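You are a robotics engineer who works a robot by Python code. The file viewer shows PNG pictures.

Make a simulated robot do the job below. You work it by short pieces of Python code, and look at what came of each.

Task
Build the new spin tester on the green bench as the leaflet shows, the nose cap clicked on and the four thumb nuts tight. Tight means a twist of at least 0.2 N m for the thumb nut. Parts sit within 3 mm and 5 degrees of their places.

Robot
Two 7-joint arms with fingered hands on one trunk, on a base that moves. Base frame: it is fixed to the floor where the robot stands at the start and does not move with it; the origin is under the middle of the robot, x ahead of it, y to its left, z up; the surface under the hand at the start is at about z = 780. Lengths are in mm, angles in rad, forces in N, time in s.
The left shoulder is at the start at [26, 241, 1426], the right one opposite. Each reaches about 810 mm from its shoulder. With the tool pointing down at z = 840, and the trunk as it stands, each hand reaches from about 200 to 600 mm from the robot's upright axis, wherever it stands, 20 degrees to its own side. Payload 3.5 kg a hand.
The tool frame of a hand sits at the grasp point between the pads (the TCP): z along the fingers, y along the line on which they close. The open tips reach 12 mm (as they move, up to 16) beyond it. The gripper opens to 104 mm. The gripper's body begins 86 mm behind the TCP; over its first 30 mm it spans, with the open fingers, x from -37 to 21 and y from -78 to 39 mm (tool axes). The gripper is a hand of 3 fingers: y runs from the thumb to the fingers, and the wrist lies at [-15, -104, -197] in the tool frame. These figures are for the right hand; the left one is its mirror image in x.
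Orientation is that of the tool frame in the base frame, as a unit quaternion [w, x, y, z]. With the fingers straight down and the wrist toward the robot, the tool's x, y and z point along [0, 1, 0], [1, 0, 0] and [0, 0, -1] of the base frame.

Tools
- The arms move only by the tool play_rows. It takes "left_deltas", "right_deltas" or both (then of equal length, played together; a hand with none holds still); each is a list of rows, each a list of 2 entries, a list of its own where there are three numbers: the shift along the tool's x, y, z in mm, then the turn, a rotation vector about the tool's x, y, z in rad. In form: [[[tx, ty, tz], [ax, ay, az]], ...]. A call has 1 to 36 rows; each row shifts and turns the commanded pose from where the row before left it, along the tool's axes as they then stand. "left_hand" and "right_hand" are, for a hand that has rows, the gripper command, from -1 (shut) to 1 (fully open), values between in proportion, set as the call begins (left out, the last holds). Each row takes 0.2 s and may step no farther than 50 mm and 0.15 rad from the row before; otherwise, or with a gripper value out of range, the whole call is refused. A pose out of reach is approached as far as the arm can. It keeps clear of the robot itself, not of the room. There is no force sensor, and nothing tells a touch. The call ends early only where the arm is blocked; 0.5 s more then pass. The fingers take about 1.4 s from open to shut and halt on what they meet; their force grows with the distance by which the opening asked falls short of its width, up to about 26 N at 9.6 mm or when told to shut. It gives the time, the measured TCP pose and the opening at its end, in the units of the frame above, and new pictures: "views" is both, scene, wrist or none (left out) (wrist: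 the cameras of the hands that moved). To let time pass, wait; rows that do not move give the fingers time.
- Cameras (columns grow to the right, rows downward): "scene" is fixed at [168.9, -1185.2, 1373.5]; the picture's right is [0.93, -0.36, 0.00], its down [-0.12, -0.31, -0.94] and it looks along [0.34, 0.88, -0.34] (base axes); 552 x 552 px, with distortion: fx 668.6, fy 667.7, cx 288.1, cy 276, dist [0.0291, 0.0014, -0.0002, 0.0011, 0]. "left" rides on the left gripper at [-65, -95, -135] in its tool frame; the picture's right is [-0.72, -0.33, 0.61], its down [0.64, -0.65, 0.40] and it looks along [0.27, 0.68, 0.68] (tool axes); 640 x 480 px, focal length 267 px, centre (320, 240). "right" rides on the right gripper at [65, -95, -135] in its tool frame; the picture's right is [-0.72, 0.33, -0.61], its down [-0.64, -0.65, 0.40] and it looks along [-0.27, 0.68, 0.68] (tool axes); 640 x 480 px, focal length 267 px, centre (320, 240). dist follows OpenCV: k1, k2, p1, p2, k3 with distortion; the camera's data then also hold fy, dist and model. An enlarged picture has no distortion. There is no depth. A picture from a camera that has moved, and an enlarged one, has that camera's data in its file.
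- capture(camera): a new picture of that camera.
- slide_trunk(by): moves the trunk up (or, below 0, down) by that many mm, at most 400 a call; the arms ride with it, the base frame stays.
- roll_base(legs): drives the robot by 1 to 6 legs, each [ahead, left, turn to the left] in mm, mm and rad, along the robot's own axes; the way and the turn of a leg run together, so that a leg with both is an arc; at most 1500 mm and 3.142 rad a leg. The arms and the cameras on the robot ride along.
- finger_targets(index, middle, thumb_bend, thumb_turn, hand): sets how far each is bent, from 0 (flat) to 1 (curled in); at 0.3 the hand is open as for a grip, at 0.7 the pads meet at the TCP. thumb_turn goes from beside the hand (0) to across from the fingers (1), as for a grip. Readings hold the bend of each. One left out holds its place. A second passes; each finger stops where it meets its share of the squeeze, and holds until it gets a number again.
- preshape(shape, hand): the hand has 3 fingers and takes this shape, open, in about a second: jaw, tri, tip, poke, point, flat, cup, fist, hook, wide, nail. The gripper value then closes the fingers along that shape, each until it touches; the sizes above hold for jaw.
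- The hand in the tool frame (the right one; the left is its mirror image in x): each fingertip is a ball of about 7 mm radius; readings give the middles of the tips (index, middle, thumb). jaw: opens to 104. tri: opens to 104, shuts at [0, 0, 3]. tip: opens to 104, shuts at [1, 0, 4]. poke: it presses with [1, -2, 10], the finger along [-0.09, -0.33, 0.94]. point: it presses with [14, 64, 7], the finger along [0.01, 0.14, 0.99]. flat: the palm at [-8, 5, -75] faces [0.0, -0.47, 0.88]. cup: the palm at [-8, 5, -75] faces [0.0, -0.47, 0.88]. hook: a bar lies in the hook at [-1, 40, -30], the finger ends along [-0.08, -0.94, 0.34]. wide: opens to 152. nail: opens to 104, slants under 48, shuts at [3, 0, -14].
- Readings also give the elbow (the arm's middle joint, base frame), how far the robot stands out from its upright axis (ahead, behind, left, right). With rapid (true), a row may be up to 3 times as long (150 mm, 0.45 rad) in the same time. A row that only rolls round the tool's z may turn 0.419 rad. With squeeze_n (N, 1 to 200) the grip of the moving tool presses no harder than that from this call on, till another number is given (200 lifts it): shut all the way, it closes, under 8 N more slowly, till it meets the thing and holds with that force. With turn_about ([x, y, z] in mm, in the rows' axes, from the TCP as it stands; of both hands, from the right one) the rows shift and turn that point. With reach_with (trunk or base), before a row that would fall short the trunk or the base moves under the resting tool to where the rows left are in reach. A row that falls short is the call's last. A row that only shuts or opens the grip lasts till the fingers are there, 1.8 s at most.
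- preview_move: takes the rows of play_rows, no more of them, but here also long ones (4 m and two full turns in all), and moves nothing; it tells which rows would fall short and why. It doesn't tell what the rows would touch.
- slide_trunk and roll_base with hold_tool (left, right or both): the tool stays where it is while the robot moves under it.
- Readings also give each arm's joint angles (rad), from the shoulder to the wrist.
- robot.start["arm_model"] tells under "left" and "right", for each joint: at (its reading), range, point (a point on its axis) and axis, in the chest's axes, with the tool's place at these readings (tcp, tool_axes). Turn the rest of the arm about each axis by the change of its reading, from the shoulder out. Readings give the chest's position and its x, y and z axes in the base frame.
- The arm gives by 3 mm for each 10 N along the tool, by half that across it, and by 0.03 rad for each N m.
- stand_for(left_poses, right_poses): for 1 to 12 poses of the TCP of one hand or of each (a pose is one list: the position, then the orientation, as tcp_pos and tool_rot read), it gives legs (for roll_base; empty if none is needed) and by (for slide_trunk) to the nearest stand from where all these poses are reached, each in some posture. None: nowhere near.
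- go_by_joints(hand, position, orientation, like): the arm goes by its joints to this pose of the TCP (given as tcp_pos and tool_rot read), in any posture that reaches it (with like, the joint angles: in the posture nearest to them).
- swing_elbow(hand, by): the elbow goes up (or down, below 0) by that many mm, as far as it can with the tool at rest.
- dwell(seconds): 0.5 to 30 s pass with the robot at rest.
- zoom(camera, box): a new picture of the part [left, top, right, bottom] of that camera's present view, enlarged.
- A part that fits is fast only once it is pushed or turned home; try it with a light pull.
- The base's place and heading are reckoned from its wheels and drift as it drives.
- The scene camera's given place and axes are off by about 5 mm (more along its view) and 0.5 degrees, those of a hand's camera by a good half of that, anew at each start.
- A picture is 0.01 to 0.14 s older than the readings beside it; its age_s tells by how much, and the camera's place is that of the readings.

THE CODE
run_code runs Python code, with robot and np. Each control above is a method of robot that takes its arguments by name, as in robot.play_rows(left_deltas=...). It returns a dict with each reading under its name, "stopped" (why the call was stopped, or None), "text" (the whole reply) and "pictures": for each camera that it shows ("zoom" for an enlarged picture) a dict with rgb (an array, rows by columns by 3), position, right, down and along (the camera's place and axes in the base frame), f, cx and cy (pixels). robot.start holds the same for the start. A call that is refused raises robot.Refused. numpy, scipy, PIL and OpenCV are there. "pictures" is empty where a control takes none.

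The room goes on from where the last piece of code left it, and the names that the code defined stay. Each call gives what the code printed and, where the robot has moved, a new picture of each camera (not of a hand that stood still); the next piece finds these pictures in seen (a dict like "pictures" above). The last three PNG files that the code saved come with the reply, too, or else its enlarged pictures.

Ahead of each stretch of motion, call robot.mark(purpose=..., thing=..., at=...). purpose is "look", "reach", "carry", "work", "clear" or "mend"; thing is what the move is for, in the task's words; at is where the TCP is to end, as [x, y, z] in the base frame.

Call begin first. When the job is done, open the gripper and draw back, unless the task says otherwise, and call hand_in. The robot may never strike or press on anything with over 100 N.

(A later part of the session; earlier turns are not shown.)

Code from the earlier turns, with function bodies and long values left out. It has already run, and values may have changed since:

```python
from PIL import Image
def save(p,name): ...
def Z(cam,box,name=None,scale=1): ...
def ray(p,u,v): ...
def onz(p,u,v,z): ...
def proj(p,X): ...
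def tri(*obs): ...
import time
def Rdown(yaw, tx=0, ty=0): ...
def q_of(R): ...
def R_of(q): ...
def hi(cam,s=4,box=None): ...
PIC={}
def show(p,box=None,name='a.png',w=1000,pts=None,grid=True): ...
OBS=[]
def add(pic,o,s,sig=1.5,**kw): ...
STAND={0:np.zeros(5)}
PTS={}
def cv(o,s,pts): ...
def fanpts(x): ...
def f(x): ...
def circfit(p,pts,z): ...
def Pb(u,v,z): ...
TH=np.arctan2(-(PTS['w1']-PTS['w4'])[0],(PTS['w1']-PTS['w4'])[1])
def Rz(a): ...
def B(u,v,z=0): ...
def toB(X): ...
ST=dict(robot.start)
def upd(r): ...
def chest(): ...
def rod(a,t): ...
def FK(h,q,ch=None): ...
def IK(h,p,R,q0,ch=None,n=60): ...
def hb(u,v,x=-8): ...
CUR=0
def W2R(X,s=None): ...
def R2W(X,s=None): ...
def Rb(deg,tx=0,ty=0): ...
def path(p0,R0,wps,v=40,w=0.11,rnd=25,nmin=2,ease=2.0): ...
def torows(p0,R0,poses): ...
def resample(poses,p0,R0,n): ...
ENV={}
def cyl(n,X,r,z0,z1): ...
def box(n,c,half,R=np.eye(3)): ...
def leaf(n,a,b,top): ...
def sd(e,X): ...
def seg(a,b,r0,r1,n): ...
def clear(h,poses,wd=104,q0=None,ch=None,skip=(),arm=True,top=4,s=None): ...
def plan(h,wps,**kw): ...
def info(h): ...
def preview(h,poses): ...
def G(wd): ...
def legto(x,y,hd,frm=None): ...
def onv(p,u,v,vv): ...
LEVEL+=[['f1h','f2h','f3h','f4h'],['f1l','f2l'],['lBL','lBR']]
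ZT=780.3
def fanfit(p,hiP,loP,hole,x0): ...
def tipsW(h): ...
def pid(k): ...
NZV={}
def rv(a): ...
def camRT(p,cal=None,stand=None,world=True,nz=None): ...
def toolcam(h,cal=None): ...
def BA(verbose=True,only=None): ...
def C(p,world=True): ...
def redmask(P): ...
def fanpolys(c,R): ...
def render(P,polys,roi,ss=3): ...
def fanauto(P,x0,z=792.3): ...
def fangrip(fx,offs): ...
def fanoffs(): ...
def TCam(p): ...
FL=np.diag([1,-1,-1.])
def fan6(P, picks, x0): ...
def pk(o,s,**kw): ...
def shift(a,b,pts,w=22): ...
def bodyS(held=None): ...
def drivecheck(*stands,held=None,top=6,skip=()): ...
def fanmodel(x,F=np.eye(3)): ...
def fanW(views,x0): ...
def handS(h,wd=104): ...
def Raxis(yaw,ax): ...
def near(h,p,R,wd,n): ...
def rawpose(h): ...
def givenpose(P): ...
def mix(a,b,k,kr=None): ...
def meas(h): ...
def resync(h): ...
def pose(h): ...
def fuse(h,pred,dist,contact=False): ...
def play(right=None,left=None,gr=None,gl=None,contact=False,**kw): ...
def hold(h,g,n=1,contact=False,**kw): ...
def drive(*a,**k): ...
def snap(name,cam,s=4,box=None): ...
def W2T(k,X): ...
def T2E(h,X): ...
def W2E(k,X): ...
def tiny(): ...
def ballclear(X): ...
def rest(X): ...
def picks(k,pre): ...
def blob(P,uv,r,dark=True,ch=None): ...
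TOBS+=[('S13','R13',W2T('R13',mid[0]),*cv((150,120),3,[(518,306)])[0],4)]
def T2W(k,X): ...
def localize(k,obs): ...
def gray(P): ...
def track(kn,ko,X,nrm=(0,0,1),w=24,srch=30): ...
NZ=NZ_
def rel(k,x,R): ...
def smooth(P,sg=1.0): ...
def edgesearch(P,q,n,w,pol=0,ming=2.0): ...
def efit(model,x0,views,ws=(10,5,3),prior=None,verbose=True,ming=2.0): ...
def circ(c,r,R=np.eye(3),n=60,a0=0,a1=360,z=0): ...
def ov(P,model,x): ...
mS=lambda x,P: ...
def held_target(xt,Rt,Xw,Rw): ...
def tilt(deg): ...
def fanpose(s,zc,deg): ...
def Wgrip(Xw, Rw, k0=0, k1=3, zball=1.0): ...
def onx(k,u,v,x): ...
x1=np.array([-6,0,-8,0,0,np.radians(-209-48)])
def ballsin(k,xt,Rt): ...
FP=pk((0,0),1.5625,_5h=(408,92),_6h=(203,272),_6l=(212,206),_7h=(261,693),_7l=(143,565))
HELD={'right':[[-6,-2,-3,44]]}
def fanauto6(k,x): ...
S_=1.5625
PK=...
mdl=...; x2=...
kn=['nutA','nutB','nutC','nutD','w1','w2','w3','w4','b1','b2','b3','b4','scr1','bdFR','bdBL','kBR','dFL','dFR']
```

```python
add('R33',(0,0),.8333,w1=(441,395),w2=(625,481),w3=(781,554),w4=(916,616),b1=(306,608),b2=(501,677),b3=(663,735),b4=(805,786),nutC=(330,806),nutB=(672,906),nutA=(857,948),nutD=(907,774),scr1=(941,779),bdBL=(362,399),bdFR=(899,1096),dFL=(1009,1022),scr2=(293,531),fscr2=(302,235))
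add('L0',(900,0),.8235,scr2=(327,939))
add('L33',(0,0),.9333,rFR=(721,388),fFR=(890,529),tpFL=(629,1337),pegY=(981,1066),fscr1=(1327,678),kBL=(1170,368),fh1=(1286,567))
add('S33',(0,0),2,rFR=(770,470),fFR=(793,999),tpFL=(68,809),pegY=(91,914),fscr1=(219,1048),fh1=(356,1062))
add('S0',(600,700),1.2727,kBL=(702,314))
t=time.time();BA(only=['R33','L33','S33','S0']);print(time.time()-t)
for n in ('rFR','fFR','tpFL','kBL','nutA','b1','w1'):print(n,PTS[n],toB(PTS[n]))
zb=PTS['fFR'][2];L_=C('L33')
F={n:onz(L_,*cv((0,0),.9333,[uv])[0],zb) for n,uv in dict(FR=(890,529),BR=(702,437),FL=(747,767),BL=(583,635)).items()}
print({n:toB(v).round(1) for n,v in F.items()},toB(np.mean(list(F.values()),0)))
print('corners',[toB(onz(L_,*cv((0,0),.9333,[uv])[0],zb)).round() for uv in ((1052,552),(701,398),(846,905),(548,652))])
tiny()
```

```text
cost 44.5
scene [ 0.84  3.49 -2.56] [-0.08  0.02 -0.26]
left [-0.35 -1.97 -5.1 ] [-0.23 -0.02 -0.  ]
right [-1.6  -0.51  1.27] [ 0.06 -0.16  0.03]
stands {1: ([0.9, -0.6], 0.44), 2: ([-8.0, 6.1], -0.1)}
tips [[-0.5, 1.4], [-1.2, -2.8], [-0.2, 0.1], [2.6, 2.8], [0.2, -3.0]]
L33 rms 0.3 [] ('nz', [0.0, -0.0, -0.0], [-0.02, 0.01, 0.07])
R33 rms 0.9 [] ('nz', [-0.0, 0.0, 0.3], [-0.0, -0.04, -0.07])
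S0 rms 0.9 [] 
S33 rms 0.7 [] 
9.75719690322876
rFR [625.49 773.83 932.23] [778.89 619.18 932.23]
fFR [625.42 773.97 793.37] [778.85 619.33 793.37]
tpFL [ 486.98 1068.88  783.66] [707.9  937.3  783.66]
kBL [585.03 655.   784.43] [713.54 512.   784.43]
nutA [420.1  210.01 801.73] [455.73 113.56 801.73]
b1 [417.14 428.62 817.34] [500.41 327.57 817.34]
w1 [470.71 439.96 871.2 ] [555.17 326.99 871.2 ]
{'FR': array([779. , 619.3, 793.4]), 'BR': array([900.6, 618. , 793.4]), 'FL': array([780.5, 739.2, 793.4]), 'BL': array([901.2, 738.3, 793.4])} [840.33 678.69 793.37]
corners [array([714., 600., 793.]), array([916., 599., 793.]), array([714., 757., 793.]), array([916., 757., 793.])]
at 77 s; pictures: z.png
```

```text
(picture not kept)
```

```python
print('wall',[toB(onz(L_,*cv((0,0),.9333,[uv])[0],781)).round() for uv in ((700,335),(560,565),(200,1160),(830,125))])
print('speed',[toB(onz(L_,*cv((0,0),.9333,[uv])[0],781)).round() for uv in ((335,1230),(385,1344))])
S_=C('S33');mc=onz(S_,*cv((0,0),2,[(783,803)])[0],ZT);print(toB(mc))
TCW=np.mean(list(F.values()),0)
for n,v in F.items():cyl('rod'+n,v,3,790,934)
box('base',[815,678,787],[101,79,6.5]);box('display',[744,678,806],[19,50,13]);cyl('socket',TCW,24,793,806);cyl('motor',mc,20,781,850)
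box('topplate',[768,878,788],[85,85,8]);box('wall',[1002,600,1200],[50,2000,1200]);box('speed',[880,1330,920],[90,300,140])
leaf('leafK',PTS['kBR'],PTS['kBL'],PTS['kTR'])
pm=W2R(np.r_[mc[:2],816]);Rm=Rb(-42)
pl=plan('left',[(pm+B(-40,10,150),Rm),(pm+[0,0,75],Rm,25)],rnd=40)
q=clear('left',pl,80);clear('left',[(pm+[0,0,z],Rm) for z in (60,40,20,0)],66,q0=q,skip=['motor'])
ps=W2R(np.r_[TCW[:2],829]);clear('left',[(ps+[0,0,z],Rb(-18)) for z in (160,100,60,40,20,0)],60,q0=q,skip=['socket']);preview('left',pl+[(pm,Rm)]);tiny()
```

```text
wall [array([953., 564., 781.]), array([955., 717., 781.]), array([ 957., 1102.,  781.]), array([950., 421., 781.])]
speed [array([ 853., 1040.,  781.]), array([ 798., 1040.,  781.])]
[886.59 844.3  780.3 ]
left clear: [('wall', 8, 'finger', 11), ('motor', 39, 'finger', 11), ('rodBL', 56, 'finger', 10), ('speed', 56, 'arm', 11)] ('ikerr 0.1', 'q', [0.75, 0.87, 0.0, 1.13, 1.09, -1.33, -0.63], 'elbow', [546.0, 933.0, 1030.0])
left clear: [('wall', 9, 'finger', 0), ('topplate', 10, 'finger', 3), ('table', 24, 'finger', 3), ('base', 52, 'finger', 3)] ('ikerr 0.0', 'q', [0.69, 0.79, -0.0, 0.99, 1.09, -1.18, -0.76], 'elbow', [539.0, 919.0, 1008.0])
left clear: [('rodFL', 5, 'palm', 5), ('base', 25, 'finger', 5), ('rodBR', 29, 'finger', 2), ('display', 36, 'finger', 5)] ('ikerr 0.1', 'q', [0.61, 0.65, -0.29, 1.59, 0.51, -1.26, 0.38], 'elbow', [523.0, 884.0, 967.0])
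every row is in reach
at 77 s; pictures: scene, z.png
```

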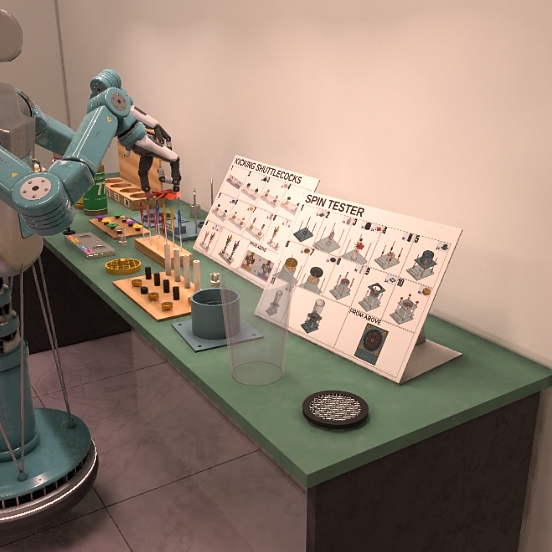

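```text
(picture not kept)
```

```python
Rm=Rb(-52)
pl=plan('left',[(pm+B(-45,10,150),Rm),(pm+[0,0,70],Rm,25)],rnd=40)
q=clear('left',pl,66)
robot.mark(purpose='reach',thing='motor',at=pm.tolist())
play(left=pl,gl=G(64))
snap('L34','left',4,[240,120,560,480]);show(PIC['L34'],None,'a.png',1200,[proj(C('L34'),np.r_[mc[:2],823])]+[proj(C('L34'),v) for v in F.values()])
```

```text
left clear: [('wall', 15, 'finger', 11), ('motor', 31, 'finger', 11), ('speed', 47, 'arm', 10), ('rodBL', 50, 'finger', 11)] ('ikerr 0.1', 'q', [0.84, 0.86, -0.04, 0.98, 1.17, -1.39, -0.87], 'elbow', [558.0, 924.0, 1040.0])
left meas-cmd [-0.2  1.  -0.9] [-0.19 -0.17  0.09]
left t 80.3 tcp [ 688.77 1012.89  885.26] benchW [886.6 845.1 885.3] yaw/tilt [-51.93  -0.21  -0.03] w 65.2 q [0.846, 0.89, -0.106, 0.981, 1.232, -1.347, -0.862] elbowB [ 555.  929. 1046.] tips [[-5.4, 38.5, 3.2], [11.7, 39.2, 4.2], [0.2, -40.4, 2.7]]
a.png origin 0 0 scale 0.8333
at 80 s; pictures: scene, left, a.png
```

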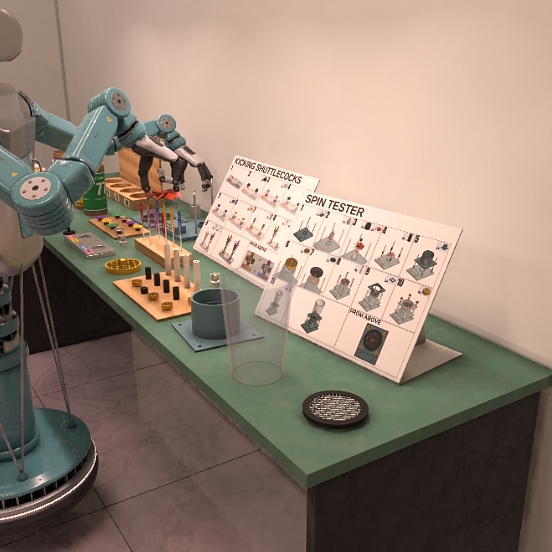

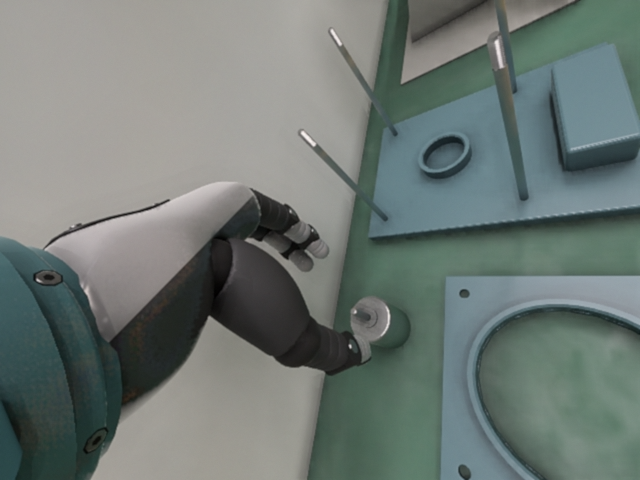

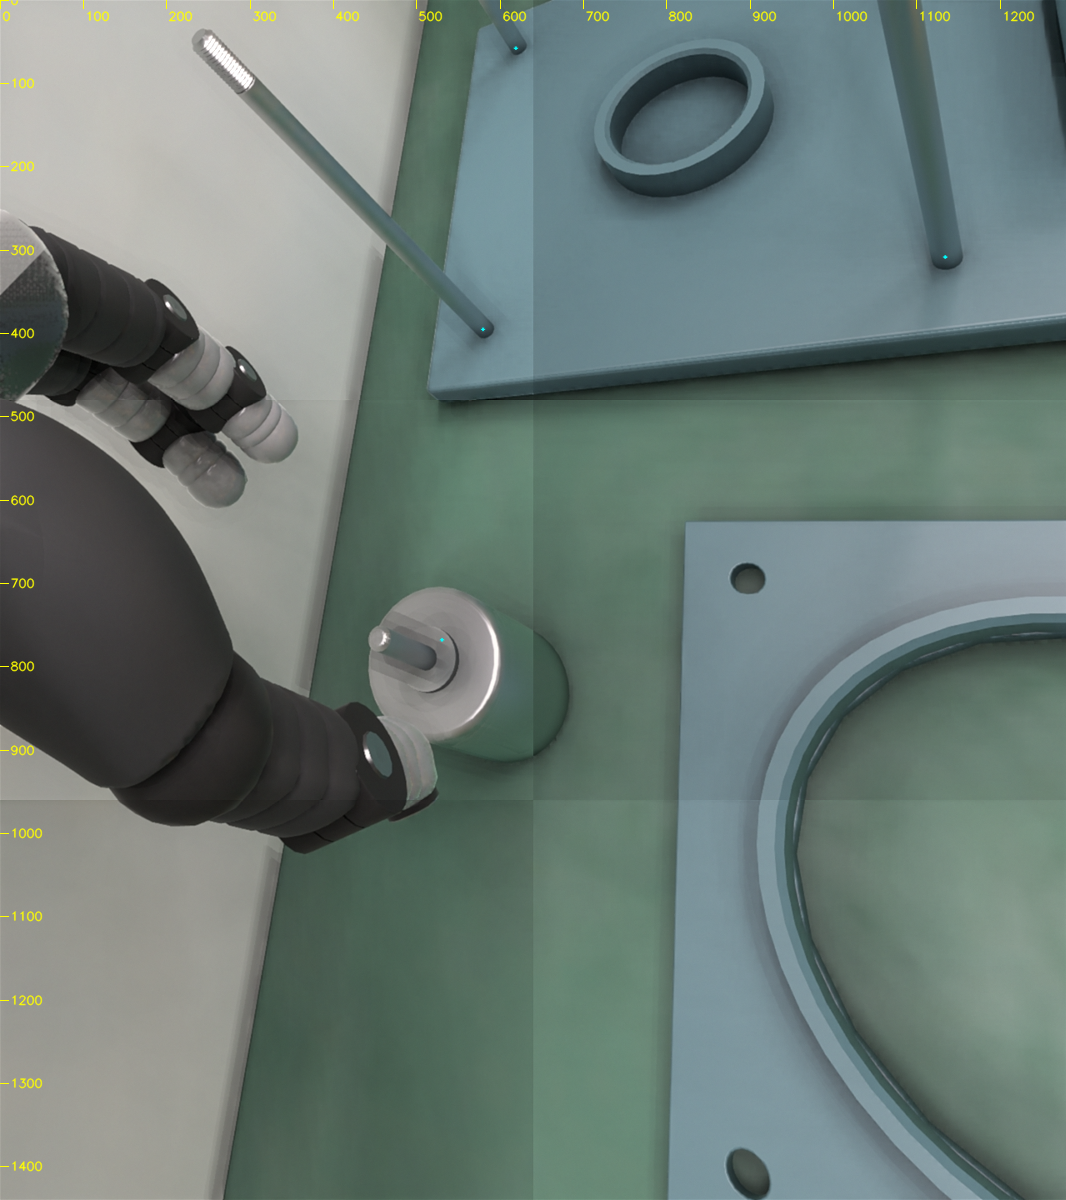

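```python
def sil(P,c,r,z0,z1,a=(0,0,1),n=14):
    a=np.array(a,float);c=np.array(c,float);d=P['position']-c;d=d-a*(d@a);D=np.linalg.norm(d);m=d/D;t=np.cross(a,m);s=np.linspace(z0,z1,n)[:,None]
    return [c+a*s+m*r*r/D+sg*t*r*np.sqrt(1-(r/D)**2) for sg in (1,-1)]
def arc(P,c,r,near=True,span=75,n=24,R=np.eye(3)):
    d=R.T@(P['position']-np.array(c,float));a=np.degrees(np.arctan2(d[1],d[0]))+(0 if near else 180);return circ(c,r,R,n,a-span,a+span)
snap('L34t','left',4,[280,0,600,240]);snap('L34p','left',4,[420,260,640,480])
add('L34',(0,0),.8333,tpBR=(748,578),tpBL=(748,1173),fBL=(484,328),fFL=(946,256),fBR=(517,46))
add('L33',(0,0),.9333,tpBL=(470,1083),fBL=(583,635),fFL=(747,767),fBR=(702,437),rBR=(530,308))
add('S33',(0,0),2,tpBR=(631,843),rBL=(976,340),mB=(777,657))
add('Sbase',(0,0),2,rFL=(571,208))
show(PIC['L34t'],None,'a.png',1280)
```

```text
a.png origin 0 0 scale 1.0
at 80 s; pictures: a.png
```

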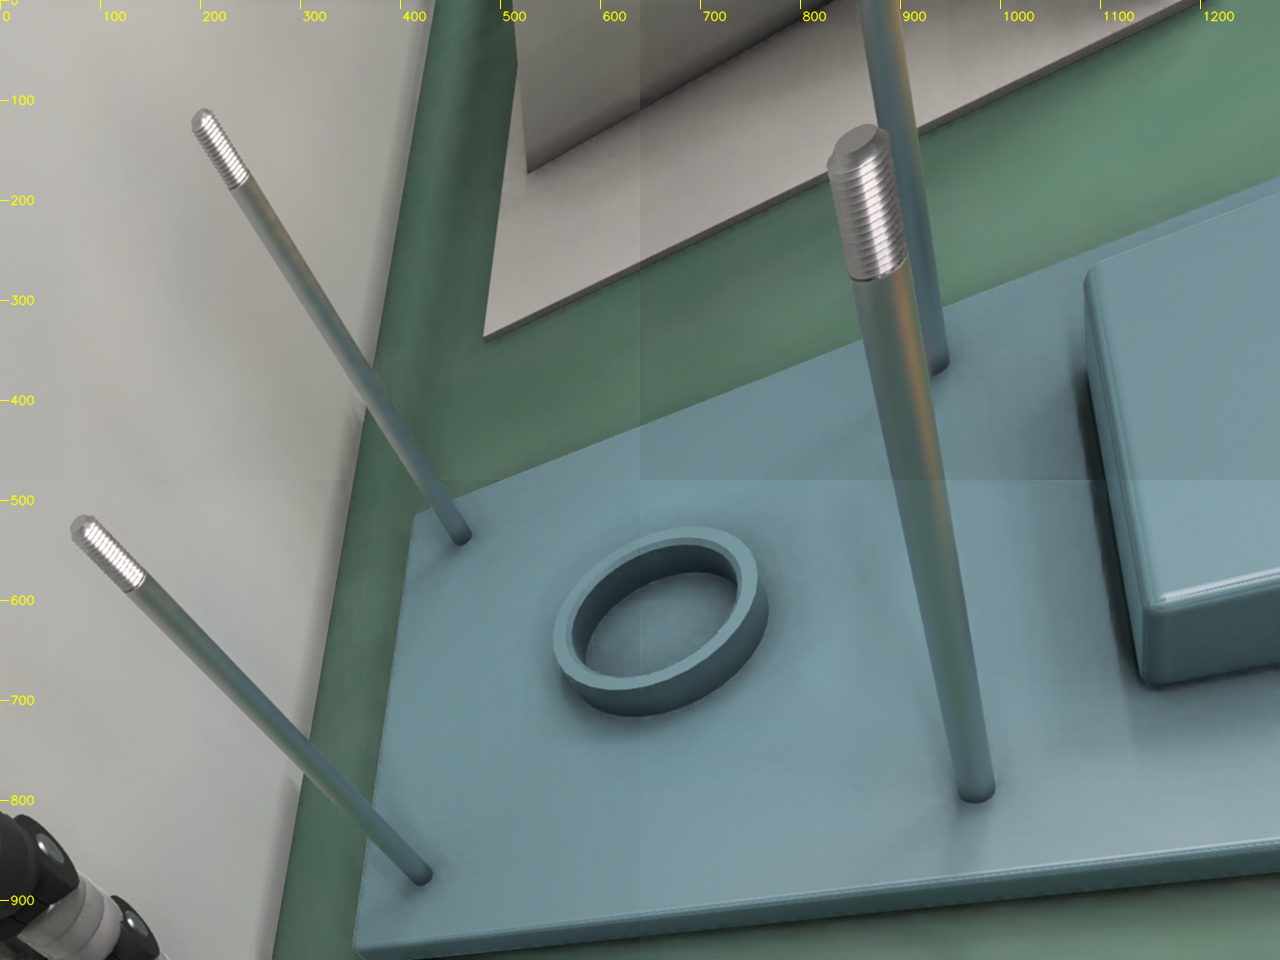

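```python
add('L34t',(0,0),1,1.2,rFL=(857,146),rBL=(83,524),rBR=(203,117),fBL=(422,876),fFL=(977,790),fBR=(461,535))
OBS[:]=[o for o in OBS if not(o[0]=='L34' and o[1][0]=='f')]
add('S33',(0,0),2,rFR=(770,468),rBL=(976,338));add('Sbase',(0,0),2,rFL=(571,206));add('L33',(0,0),.9333,rFR=(720,386),rBR=(529,306))
add('L34',(0,0),.8333,mB=(431,658))
LEVEL+=[['rFR','rFL','rBL','rBR'],['fFR','fFL','fBL','fBR'],['tpFL','tpBL','tpBR']]
# drop the fan sightings that no longer help, to keep the adjustment small
OBS[:]=[o for o in OBS if o[0] not in ('R13','R13w','R2f','R11')and not o[1].startswith('g') and o[1] not in ('f1l','f2l','f6l','f7l','f5h','f3h','f1h')]
TOBS[:]=[t for t in TOBS]
BA(only=['L33','L34','L34t','S33','Sbase'])
for n in ('rFR','rFL','rBL','rBR','fFR','fFL','fBL','fBR','mB','tpFL','tpBL','tpBR'):print(n,toB(PTS[n]))
OFF={'FR':(-60,-60),'FL':(-60,60),'BL':(60,60),'BR':(60,-60)}
def rodsof(x): return {n:np.r_[x[:2]+Rz(x[2])[:2,:2]@d,0] for n,d in OFF.items()}
def mT(x,P):
    out=[]
    for c in rodsof(x).values(): out+=sil(P,c,x[3],800,905)
    c=np.r_[x[:2],x[4]];return out+[circ(c,x[5],n=40),circ(c,x[6],n=40)]
xT=efit(mT,np.r_[np.mean([PTS['r'+n][:2] for n in OFF],0),TH,3,805,19.5,23],[C('L33'),C('L34t'),C('Sbase')],ws=(8,5,3));print(toB(np.r_[xT[:2],0]),np.degrees(xT[2]-TH))
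def mM(x,P): c=np.r_[x[:2],0];return sil(P,c,x[2],786,818)+[arc(P,np.r_[x[:2],ZT],x[2])]+(sil(P,c,x[3],829,840) if P['cam']!='scene' else [])+[arc(P,np.r_[x[:2],x[4]],x[5])]
xM=efit(mM,np.r_[PTS['mB'][:2],18.5,3,PTS['mB'][2],7.5],[C('L34'),C('S33')],ws=(8,5,3))
o,d=ray(C('L34'),*cv((0,0),.8333,[(378,636)])[0]);tt=((xM[:2]-o[:2])@d[:2])/(d[:2]@d[:2]);print('shaft top',o+d*tt,toB(np.r_[xM[:2],0]))
a=show(PIC['L34'],[400,660,720,940],None,640,ov(C('L34'),mM,xM));b=show(PIC['L34t'],[500,470,820,750],None,640,ov(C('L34t'),mT,xT));Image.fromarray(np.hstack([a,b])).save('a.png')
```

```text
cost 39.3
scene [ 0.49  3.89 -2.34] [-0.06  0.04 -0.27]
left [-0.37 -2.25 -4.72] [-0.23 -0.03 -0.  ]
right [-1.72 -0.58  1.43] [ 0.05 -0.13  0.05]
stands {1: ([0.8, -0.6], 0.44), 2: ([-8.0, 5.7], -0.07)}
tips [[-0.7, 1.6], [-1.1, -2.6], [-0.1, 0.1], [2.7, 3.1], [0.4, -2.7]]
L33 rms 0.7 [] ('nz', [0.0, 0.2, -0.1], [-0.01, 0.02, 0.08])
L34 rms 0.1 [] ('nz', [-0.0, -0.2, -0.1], [-0.0, -0.01, 0.02])
L34t rms 0.4 [] ('nz', [-0.0, -0.2, -0.1], [-0.0, -0.01, 0.02])
S33 rms 0.6 [] 
Sbase rms 0.5 [] 
rFR [779.37 618.92 932.86]
rFL [780.35 739.15 932.84]
rBL [900.01 738.02 932.87]
rBR [898.77 618.23 932.82]
fFR [779.08 619.37 793.84]
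fFL [780.28 739.52 793.84]
fBL [900.35 738.62 793.85]
fBR [899.9  617.76 793.88]
mB [889.14 848.59 822.65]
tpFL [707.96 936.93 784.13]
tpBL [827.42 935.94 784.13]
tpBR [826.14 816.   784.13]
fit [672.02 845.45   0.21   2.93 804.15  19.47  23.63] inliers 313 of 576 rms 0.53
[839.89 678.96   0.  ] -0.4684289679371758
fit [ 683.39 1022.22   18.87    2.86  823.82    7.68] inliers 123 of 180 rms 0.38
shaft top [ 683.38 1021.84  847.3 ] [889.46 849.02   0.  ]
at 80 s; pictures: a.png
```

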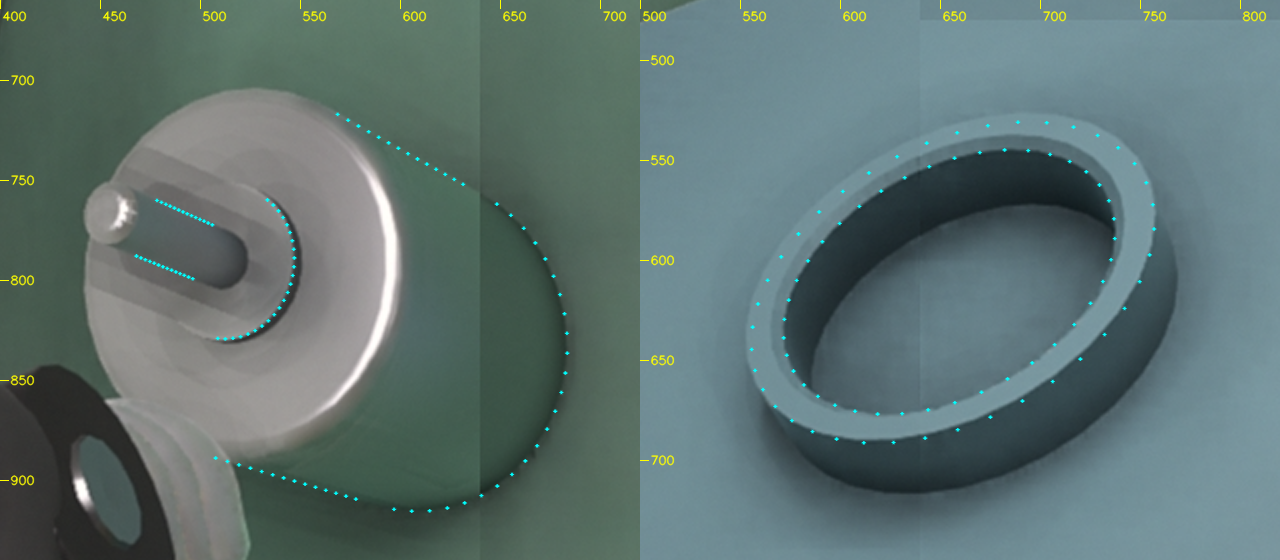

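```python
cyl('motor',xM,19,781,848)
p,R=pose('left');mE=W2E('L34',np.r_[xM[:2],810]);pg=mE-Rm@[2.6,0.5,3.5];print(pg-p)
robot.mark(purpose='reach',thing='motor',at=pg.tolist())
pl=plan('left',[(pg+[0,0,40],Rm,20),(pg,Rm,12)],v=15,rnd=10);clear('left',pl,60,skip=['motor'])
play(left=pl,gl=G(56))
hold('left',-1,2,squeeze_n=18)
snap('L35','left',4,[255,240,415,360]);show(PIC['L35'],None,'a.png',1000,[proj(TCam('L35'),PIC['L35']['tips'])])
```

```text
[  0.03   2.84 -71.73]
left clear: [('topplate', 11, 'finger', 6), ('wall', 15, 'finger', 3), ('table', 21, 'finger', 6), ('speed', 41, 'palm', 3)] ('ikerr 0.1', 'q', [0.83, 0.81, -0.11, 0.79, 1.23, -1.22, -1.04], 'elbow', [557.0, 912.0, 1029.0])
left meas-cmd [-0.6 -0.2 -0.6] [-0.05  0.35  0.07]
left t 82.0 tcp [ 688.46 1015.6   813.19] benchW [886.7 847.9 813.2] yaw/tilt [-51.96   0.15  -0.16] w 54.5 q [0.826, 0.812, -0.112, 0.791, 1.227, -1.227, -1.026] elbowB [ 554.  912. 1028.] tips [[-6.6, 35.5, 4.4], [11.5, 34.9, 2.4], [0.3, -35.1, 3.1]]
left meas-cmd [-0.4  0.2 -0.1] [0.03 0.06 0.03]
left t 83.8 tcp [ 688.31 1015.66  813.16] benchW [886.6 848.  813.2] yaw/tilt [-51.95   0.18  -0.17] w 33.2 q [0.826, 0.812, -0.112, 0.792, 1.227, -1.225, -1.026] elbowB [ 554.  915. 1027.] tips [[-5.5, 22.6, 3.7], [11.3, 23.9, 2.2], [-0.8, -23.0, 2.7]]
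a.png origin 0 0 scale 1.5625
at 84 s; pictures: scene, left, a.png
```

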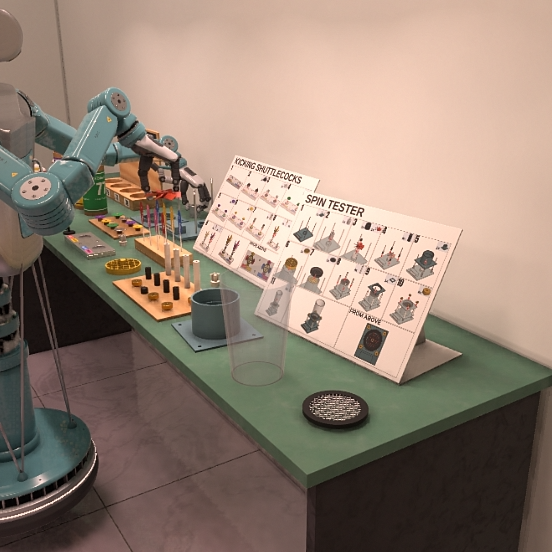

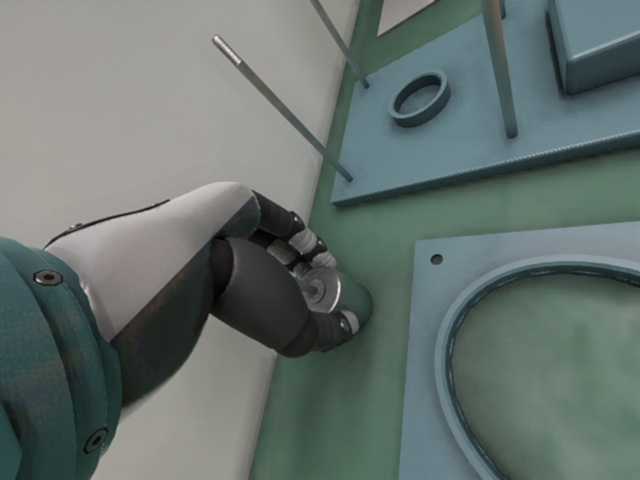

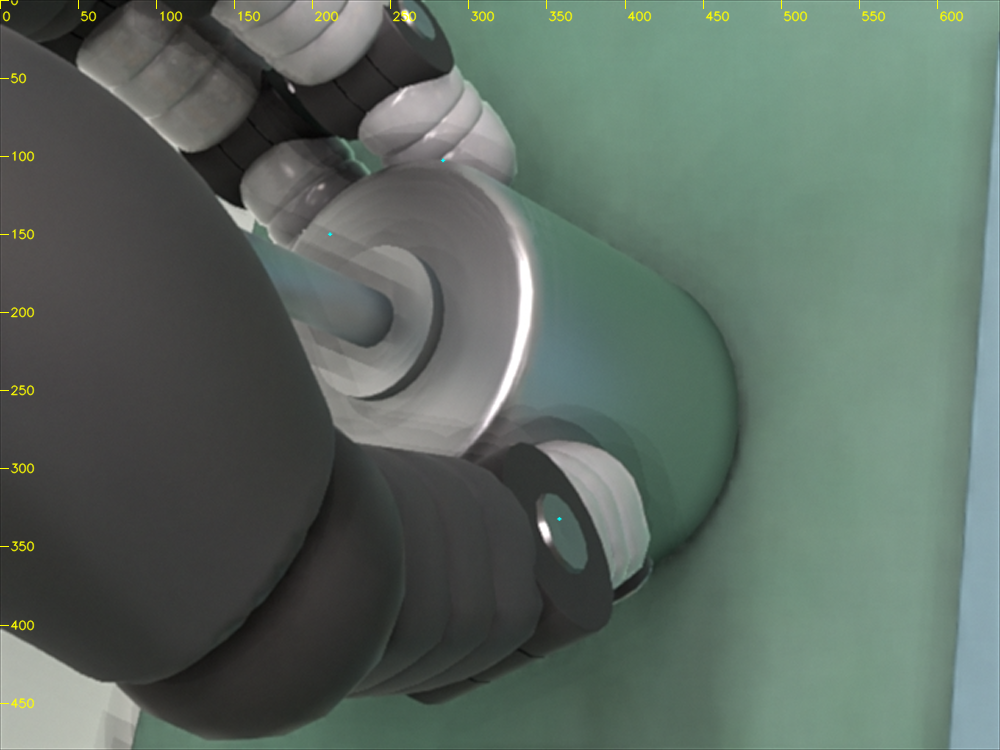

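```python
ENV.pop('motor');TCW=np.r_[xT[:2],0]
for n,c in rodsof(xT).items():cyl('rod'+n,c,3,790,933)
p,R=pose('left');Rs=Rb(-8);ps=W2R(np.r_[xT[:2],0])-Rs@[2.6,0.5,0]
def held_clear(h,poses,S,skip=()):
    S=np.array(S,float);best={}
    for i,(p,R) in enumerate(poses):
        X=toB(R2W(S[:,:3]@R.T+p))
        for n,e in ENV.items():
            if n in skip:continue
            d=(sd(e,X)-S[:,3]).min()
            if n not in best or d<best[n][0]:best[n]=(round(float(d)),i)
    print('held clear',sorted(best.items(),key=lambda a:a[1][0])[:4])
def dense(h,poses,k=4): return resample(poses,*pose(h),len(poses)*k)
pl=plan('left',[(p+B(-6,0,60),R,25),(p+B(-20,-15,185),Rb(-40),35),(ps+[0,0,1000],Rb(-12),35),(ps+[0,0,930],Rs,30),(ps+[0,0,850],Rs,20)],v=35,rnd=40)
print(len(pl));clear('left',dense('left',pl),36);held_clear('left',dense('left',pl),[[2.6,.5,14,19],[2.6,.5,0,19],[2.6,.5,24,14]],['table']);preview('left',pl)
robot.mark(purpose='carry',thing='motor',at=(ps+[0,0,827]).tolist())
tiny()
```

```text
19
left clear: [('topplate', 17, 'finger', 0), ('wall', 18, 'finger', 0), ('table', 22, 'finger', 0), ('rodFL', 30, 'palm', 75)] ('ikerr 0.1', 'q', [0.68, 0.69, -0.38, 1.64, 0.44, -1.36, 0.64], 'elbow', [534.0, 886.0, 981.0])
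held clear [('socket', (6, 75)), ('topplate', (17, 0)), ('base', (18, 75)), ('wall', (44, 0))]
every row is in reach
at 84 s; pictures: scene, z.png
```

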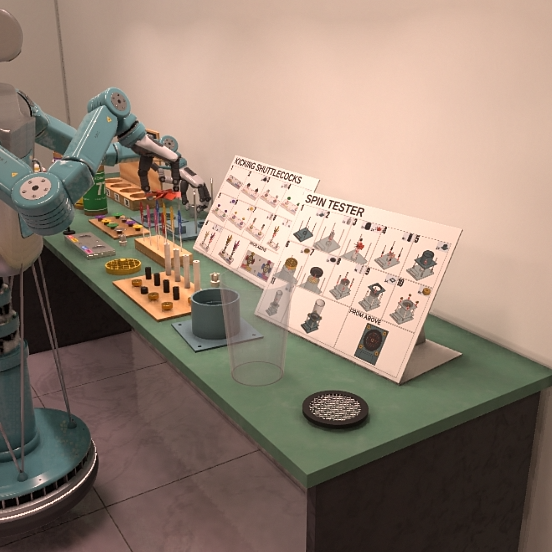

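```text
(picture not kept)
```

```python
play(left=pl)
snap('L36','left',4,[255,240,415,400]);snap('S36','scene',6,[165,180,257,272])
show(PIC['L36'],[0,0,640,640],'a.png',1000,[proj(C('L36'),circ(np.r_[xT[:2],805.5],23.6))]);show(PIC['S36'],[80,60,400,380],'b.png',1000,[proj(C('S36'),circ(np.r_[xT[:2],805.5],23.6))])
```

```text
left meas-cmd [ 0.1  0.5 -0.9] [ 0.03 -0.05 -0.11]
left t 88.0 tcp [679.52 838.24 849.34] benchW [839.2 676.8 849.3] yaw/tilt [-8.09 -0.05  0.02] w 31.6 q [0.679, 0.679, -0.379, 1.637, 0.429, -1.363, 0.632] elbowB [533. 885. 976.] tips [[-6.3, 21.2, 3.7], [11.0, 22.8, 2.6], [0.7, -22.4, 3.1]]
a.png origin 0 0 scale 1.5625
b.png origin 80 60 scale 3.125
at 88 s; pictures: scene, left, a.png, b.png
```

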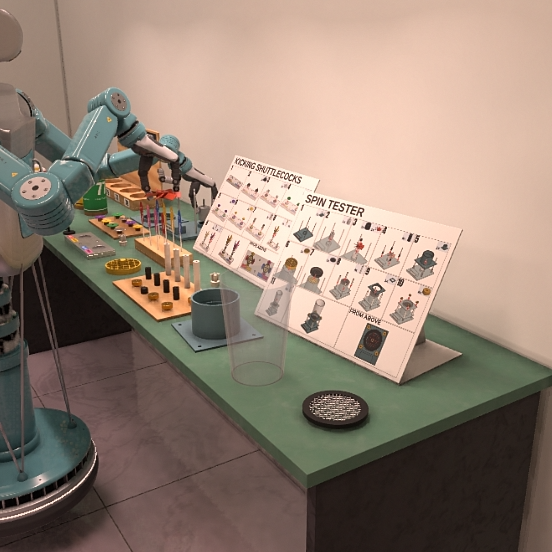

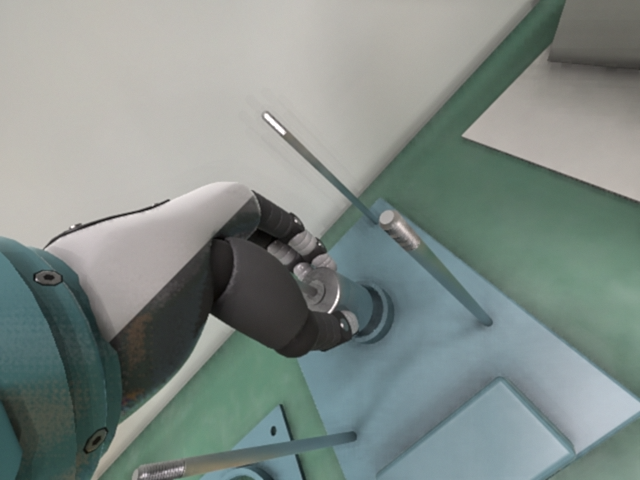

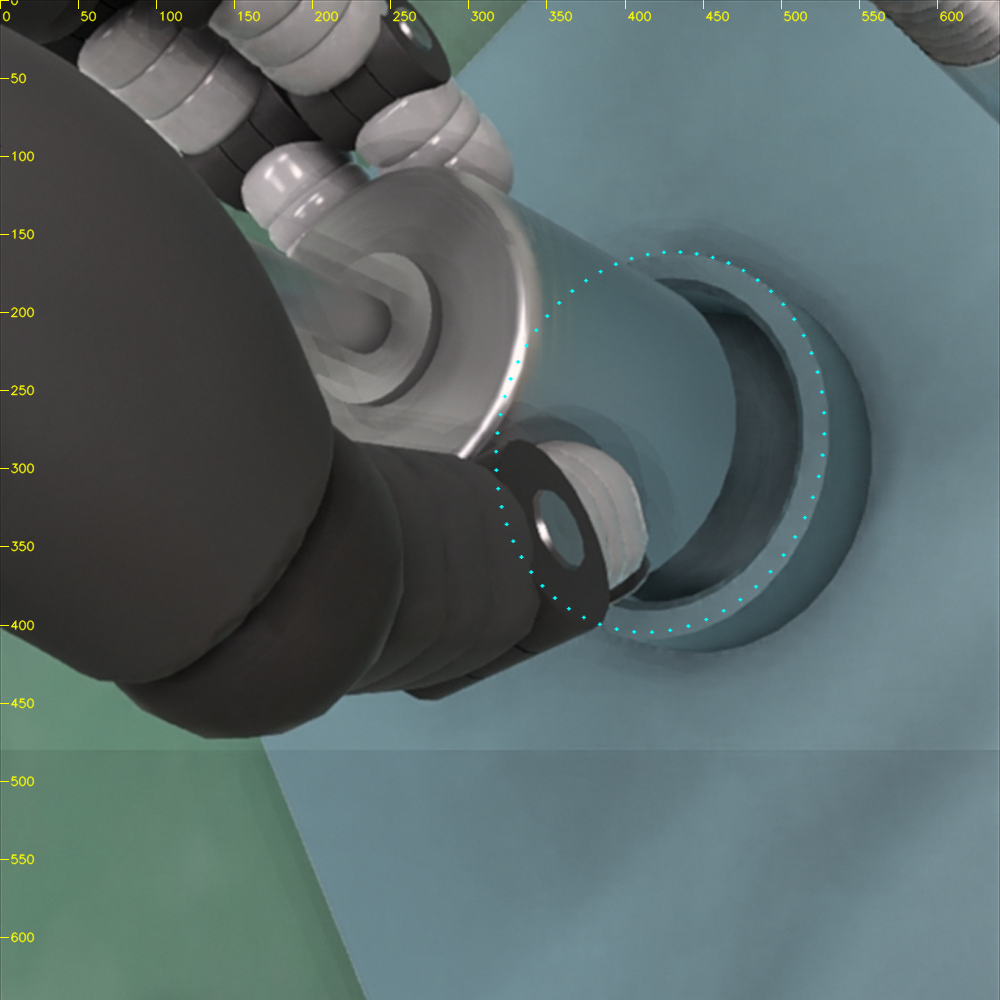

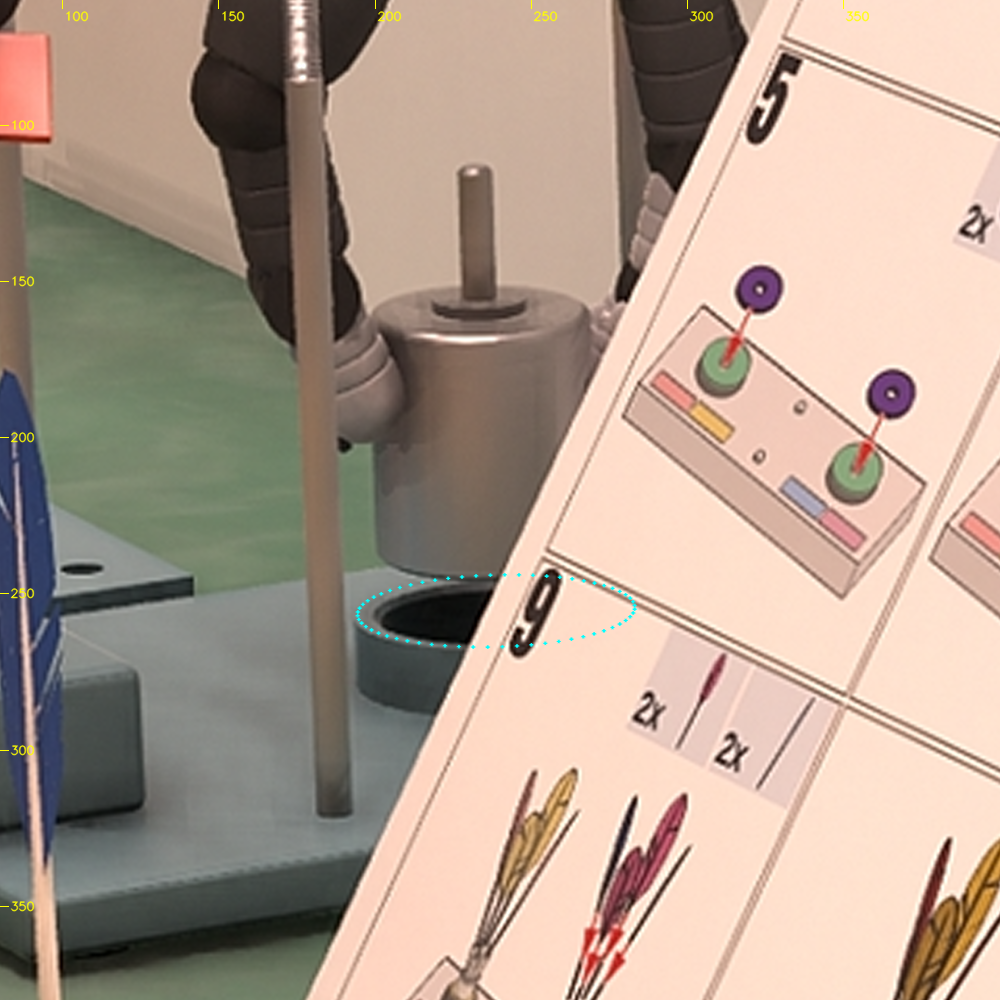

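```python
def locfit(keys,curves,ws=(10,5,3),pri=1.5):
    """refine the pose of wrist pictures (same pose) on known world curves"""
    key=pid(keys[0]);NZV.pop(key,None);V=[C(k) for k in keys];t0=V[0]['position']
    def model(e,P):
        Rn=rv(e[3:]);out=[]
        for c in curves(P):
            pol=0
            if isinstance(c,tuple):c,pol=c
            out.append(((c-t0-e[:3])@Rn+t0,pol))
        return out
    e=efit(model,np.zeros(6),V,ws=ws,prior=NZ*pri/3,verbose=False);NZV[key]=e
    n=0;ss=[]
    for k in keys:
        P=C(k)
        for c in curves(P):
            c=c[0] if isinstance(c,tuple) else c;q=proj(P,c);t=np.gradient(q,axis=0);nn=np.c_[t[:,1],-t[:,0]];nn/=np.linalg.norm(nn,axis=1)[:,None]+1e-9
            d,ok=edgesearch(P,q,nn,3);ss+=list(d[ok])
    ss=np.array(ss);print(keys[0],'nz',e[:3].round(2),np.degrees(e[3:]).round(2),'inl',int((np.abs(ss)<1).sum()),'/',len(ss))
def cRods(P,z0=800,z1=905):
    out=[]
    for c in rodsof(xT).values(): out+=sil(P,c,2.95,z0,z1,n=20)
    return out
snap('L36w','left',2,[160,80,640,480])
locfit(['L36w','L36'],lambda P:cRods(P)+[arc(P,np.r_[xT[:2],805.3],23.8),arc(P,np.r_[xT[:2],793.8],23.8)])
def axisR(x): return rv(np.r_[x[0],x[1],0])
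def mMot(x,P):
    R=axisR(x[3:5]);a=R[:,2];c=x[:3]
    o=sil(P,c,18.95,4,36,a)+[arc(P,c+a*1,18.7,R=R,span=60),arc(P,c+a*43.5,7.6,R=R)]
    return o+sil(P,c,2.9,47,63,a)
xm=efit(mMot,np.r_[xT[:2],816.5,0,0],[C('L36'),C('S36')],ws=(8,4,2.5),ming=1.2);print('offset',xm[:2]-xT[:2],'tilt',np.degrees(xm[3:]),'in tool',W2T('L36',xm[:3]))
a=show(PIC['L36'],[150,100,600,450],None,800,ov(C('L36'),mMot,xm)+[proj(C('L36'),circ(np.r_[xT[:2],805.3],23.8))]);b=show(PIC['S36'],[170,90,300,300],None,a.shape[0],ov(C('S36'),mMot,xm));Image.fromarray(np.hstack([a,b[:a.shape[0]]])).save('a.png')
```

```text
L36w nz [ 0.08 -0.36  1.3 ] [ 0.02 -0.01 -0.04] inl 218 / 224
fit [672.05 847.29 814.82   0.01  -0.  ] inliers 110 of 208 rms 0.62
offset [0.04 1.84] tilt [ 0.43 -0.2 ] in tool [ 4.43  0.37 35.86]
at 88 s; pictures: a.png
```

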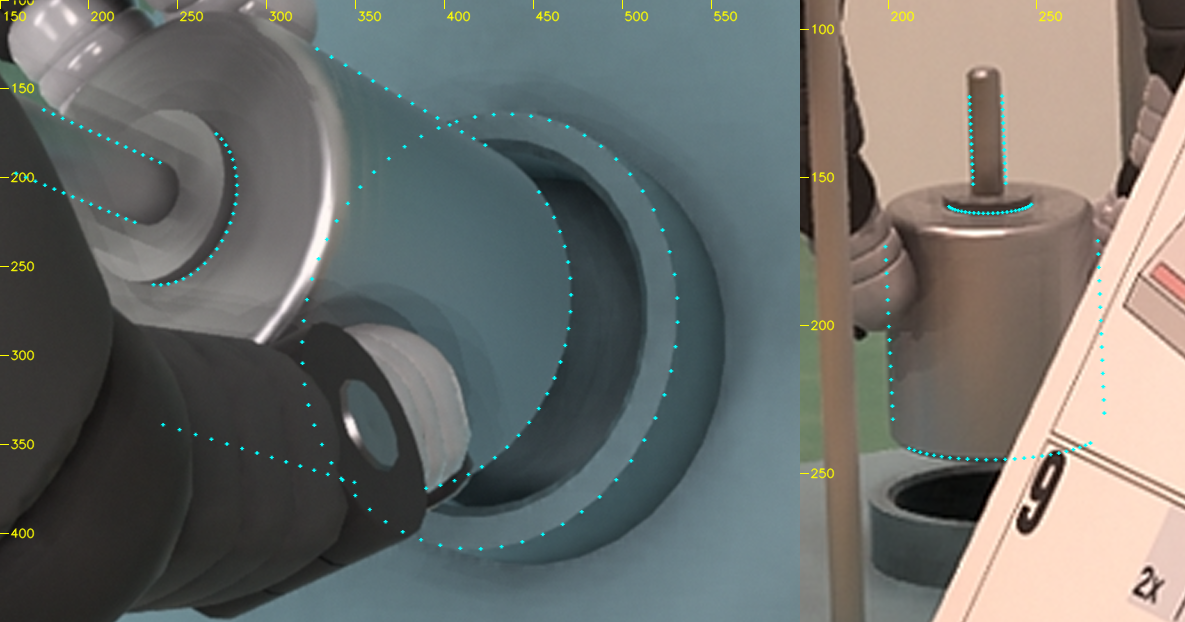

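```python
p,R=pose('left');d=np.array([0,-1.6,0])
play(left=plan('left',[(p+d+[0,0,-5],R),(p+d+[0,0,-22],R)],v=4,rnd=2),contact=True)
snap('L37','left',4,[255,240,415,360]);snap('S37','scene',6,[165,180,257,272])
a=show(PIC['L37'],[150,100,600,450],None,800);b=show(PIC['S37'],[170,110,300,320],None,a.shape[0],ov(C('S37'),mMot,np.r_[xT[:2],793.8,0,0]));Image.fromarray(np.hstack([a,b[:a.shape[0]]])).save('a.png')
```

```text
left meas-cmd [1.2 0.1 0.5] [ 0.01 -0.08 -0.01]
left t 90.0 tcp [679.52 836.64 827.34] benchW [838.9 675.2 827.3] yaw/tilt [-8.09 -0.05  0.02] w 30.8 q [0.651, 0.661, -0.389, 1.602, 0.403, -1.307, 0.635] elbowB [529. 886. 974.] tips [[-6.2, 21.0, 4.7], [10.5, 23.5, 3.9], [0.7, -22.4, 3.1]]
at 90 s; pictures: scene, left, a.png
```

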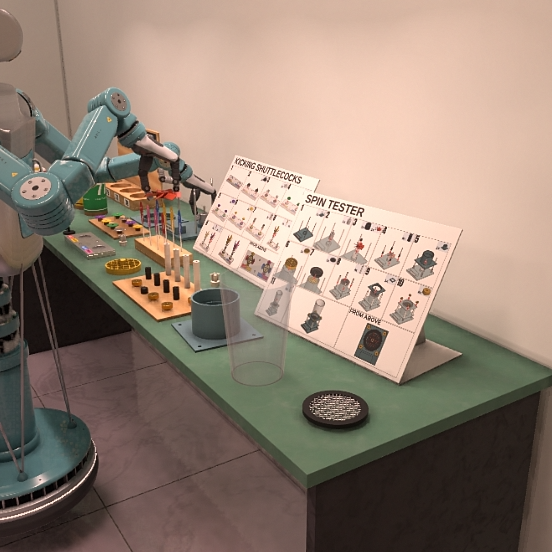

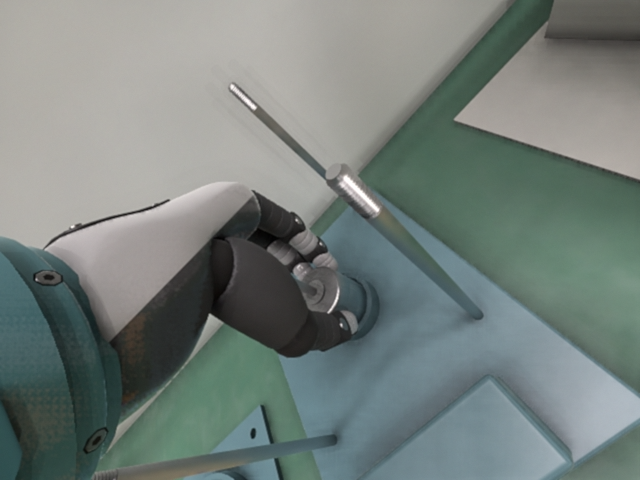

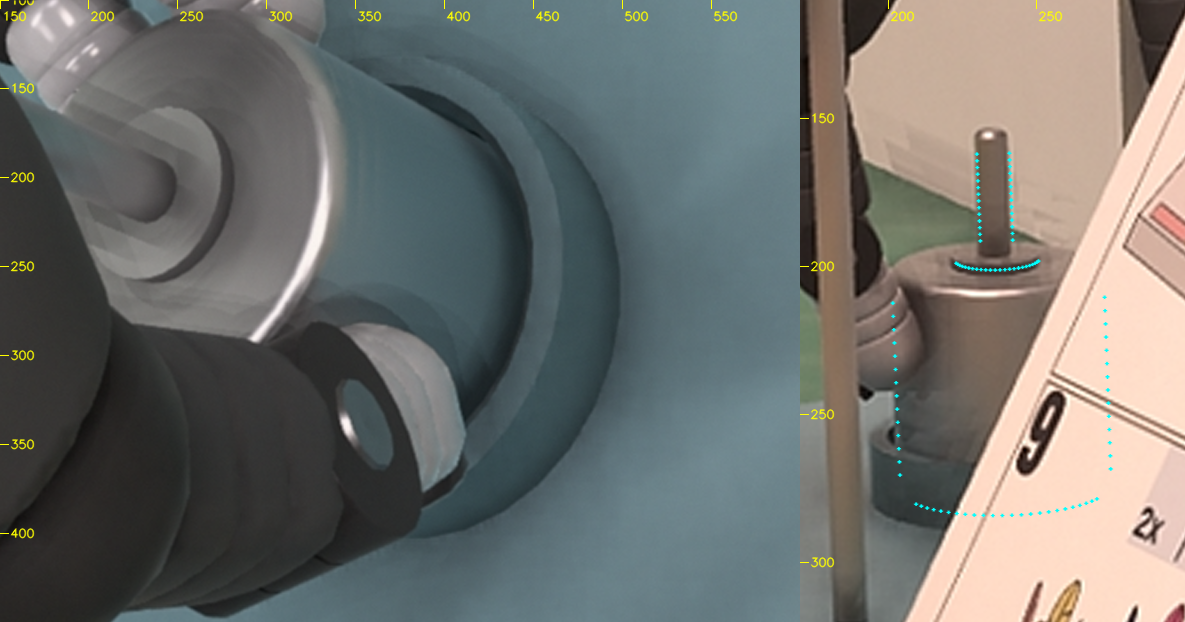

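```python
p,R=pose('left');pl_rest=W2R(B(660,700,1035))
robot.mark(purpose='clear',thing='motor',at=pl_rest.tolist())
hold('left',G(58),1,contact=True)
pl=plan('left',[(p+[0,0,50],R,20),(p+B(-8,0,140),R,35),(pl_rest,Rb(-22),35)],v=35,rnd=35)
cyl('motor',xT,19,794,836);cyl('shaft',xT,3,830,861)
clear('left',dense('left',pl),60)
play(left=pl)
drivecheck((150,760,32),held=HELD)
def chest_at(u,v,deg):
    x,y,hd=ST['robot x, y, heading'];c,Rc=chest();T=Rz(TH+np.radians(deg)-STAND[CUR][2]-hd);X=W2R(B(u,v));return T@(c-[x,y,0])+np.r_[X[:2],0],T@Rc
def reachtest(u,v,deg,targets,h='right',ch=None):
    ch=ch or chest_at(u,v,deg);q=ST[h+'_joint angles']
    for n,(X,yaw) in targets.items():
        q_,e1,e2=IK(h,W2R(B(*X)),Rb(yaw),q,ch,200);pts=FK(h,q_,ch)[2]
        print('  ',n,'err %.1f'%e1,q_.round(2).tolist(),'elbow',toB(R2W(pts[3])).round().tolist())
TG=dict(fan=((840,679,850),5),fanhi=((840,679,990),5),BL=((900,739,1010),12),BL2=((900,739,885),12),FR=((780,619,1010),0),cap=((451,237,800),-70),b1=((500,328,812),-65),b4=((500,160,812),-70),w4=((555,160,860),-65),w4hi=((555,160,980),-65),nutA=((456,113,800),-75),nutD=((520,112,800),-70),honey=((478,447,808),-45),top=((768,877,790),20))
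reachtest(150,760,32,TG);tiny()
```

```text
left meas-cmd [1.2 0.1 0.4] [ 0.02 -0.07 -0.  ]
left t 91.5 tcp [679.52 836.64 827.34] benchW [838.9 675.2 827.3] yaw/tilt [-8.09 -0.05  0.02] w 57.4 q [0.653, 0.661, -0.389, 1.6, 0.401, -1.307, 0.635] elbowB [529. 886. 974.] tips [[-5.3, 36.1, 3.9], [11.2, 35.7, 4.7], [-0.4, -37.4, 3.2]]
left clear: [('motor', 11, 'finger', 0), ('socket', 15, 'finger', 0), ('rodFL', 17, 'palm', 0), ('base', 24, 'finger', 0)] ('ikerr 0.1', 'q', [0.7, 0.93, -0.04, 2.45, 1.0, -1.98, 0.79], 'elbow', [536.0, 948.0, 1034.0])
left meas-cmd [-0.3 -0.8  1.3] [ 0.07 -0.25  0.33]
left t 94.4 tcp [ 499.35  821.02 1035.98] benchW [ 659.6  699.4 1036. ] yaw/tilt [-21.73  -0.19   0.09] w 58.1 q [0.806, 1.199, -0.271, 2.454, 1.112, -1.728, 0.955] elbowB [ 528.  996. 1098.] tips [[-5.3, 36.1, 3.9], [11.2, 35.7, 4.7], [-0.4, -37.4, 3.2]]
[('table', (40, 'torso', [174.0, 671.0])), ('feathers', (55, 'rheld', [172.0, 650.0])), ('rodFR', (91, 'rheld', [169.0, 714.0])), ('rodFL', (92, 'rheld', [162.0, 734.0])), ('cans', (113, 'lfinger', [167.0, 721.0])), ('leafK', (114, 'rheld', [173.0, 693.0]))]
   fan err 0.0 [0.67, 1.04, -0.59, 1.73, 0.6, -1.24, 0.97] elbow [561.0, 437.0, 1043.0]
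   fanhi err 0.0 [0.95, 1.09, -0.52, 1.82, 0.79, -1.56, 0.87] elbow [586.0, 442.0, 1087.0]
   BL err 0.0 [1.22, 0.84, -0.63, 1.44, 0.73, -1.52, 0.6] elbow [622.0, 521.0, 1092.0]
   BL2 err 0.0 [0.97, 0.82, -0.65, 1.4, 0.64, -1.25, 0.66] elbow [600.0, 512.0, 1043.0]
   FR err 0.1 [0.66, 1.46, -0.33, 2.11, 1.0, -1.49, 1.11] elbow [537.0, 367.0, 1151.0]
   cap err 0.0 [1.18, 2.35, -2.37, 2.15, 0.09, -0.79, 2.6] elbow [309.0, 308.0, 1261.0]
   b1 err 0.0 [0.65, 2.06, -1.95, 2.4, 0.11, -1.05, 2.95] elbow [433.0, 325.0, 1274.0]
   b4 err 0.1 [1.32, 2.38, -2.24, 1.84, 0.49, -0.61, 2.1] elbow [298.0, 303.0, 1238.0]
   w4 err 0.0 [1.27, 2.38, -2.01, 1.83, 0.77, -0.64, 1.78] elbow [305.0, 306.0, 1252.0]
   w4hi err 15.7 [1.82, 2.47, -1.51, 1.83, 0.97, -1.53, 1.05] elbow [269.0, 303.0, 1156.0]
   nutA err 0.1 [1.44, 2.44, -2.32, 1.67, 0.57, -0.52, 1.96] elbow [271.0, 305.0, 1218.0]
   nutD err 0.0 [1.4, 2.28, -2.28, 1.58, 0.67, -0.49, 1.92] elbow [320.0, 297.0, 1215.0]
   honey err 43.4 [0.75, 1.76, -2.22, 2.47, -0.32, -1.34, 2.97] elbow [472.0, 324.0, 1193.0]
   top err 0.0 [0.83, 0.58, -0.87, 1.59, 0.34, -1.28, 0.98] elbow [571.0, 567.0, 981.0]
at 94 s; pictures: scene, left, z.png
```

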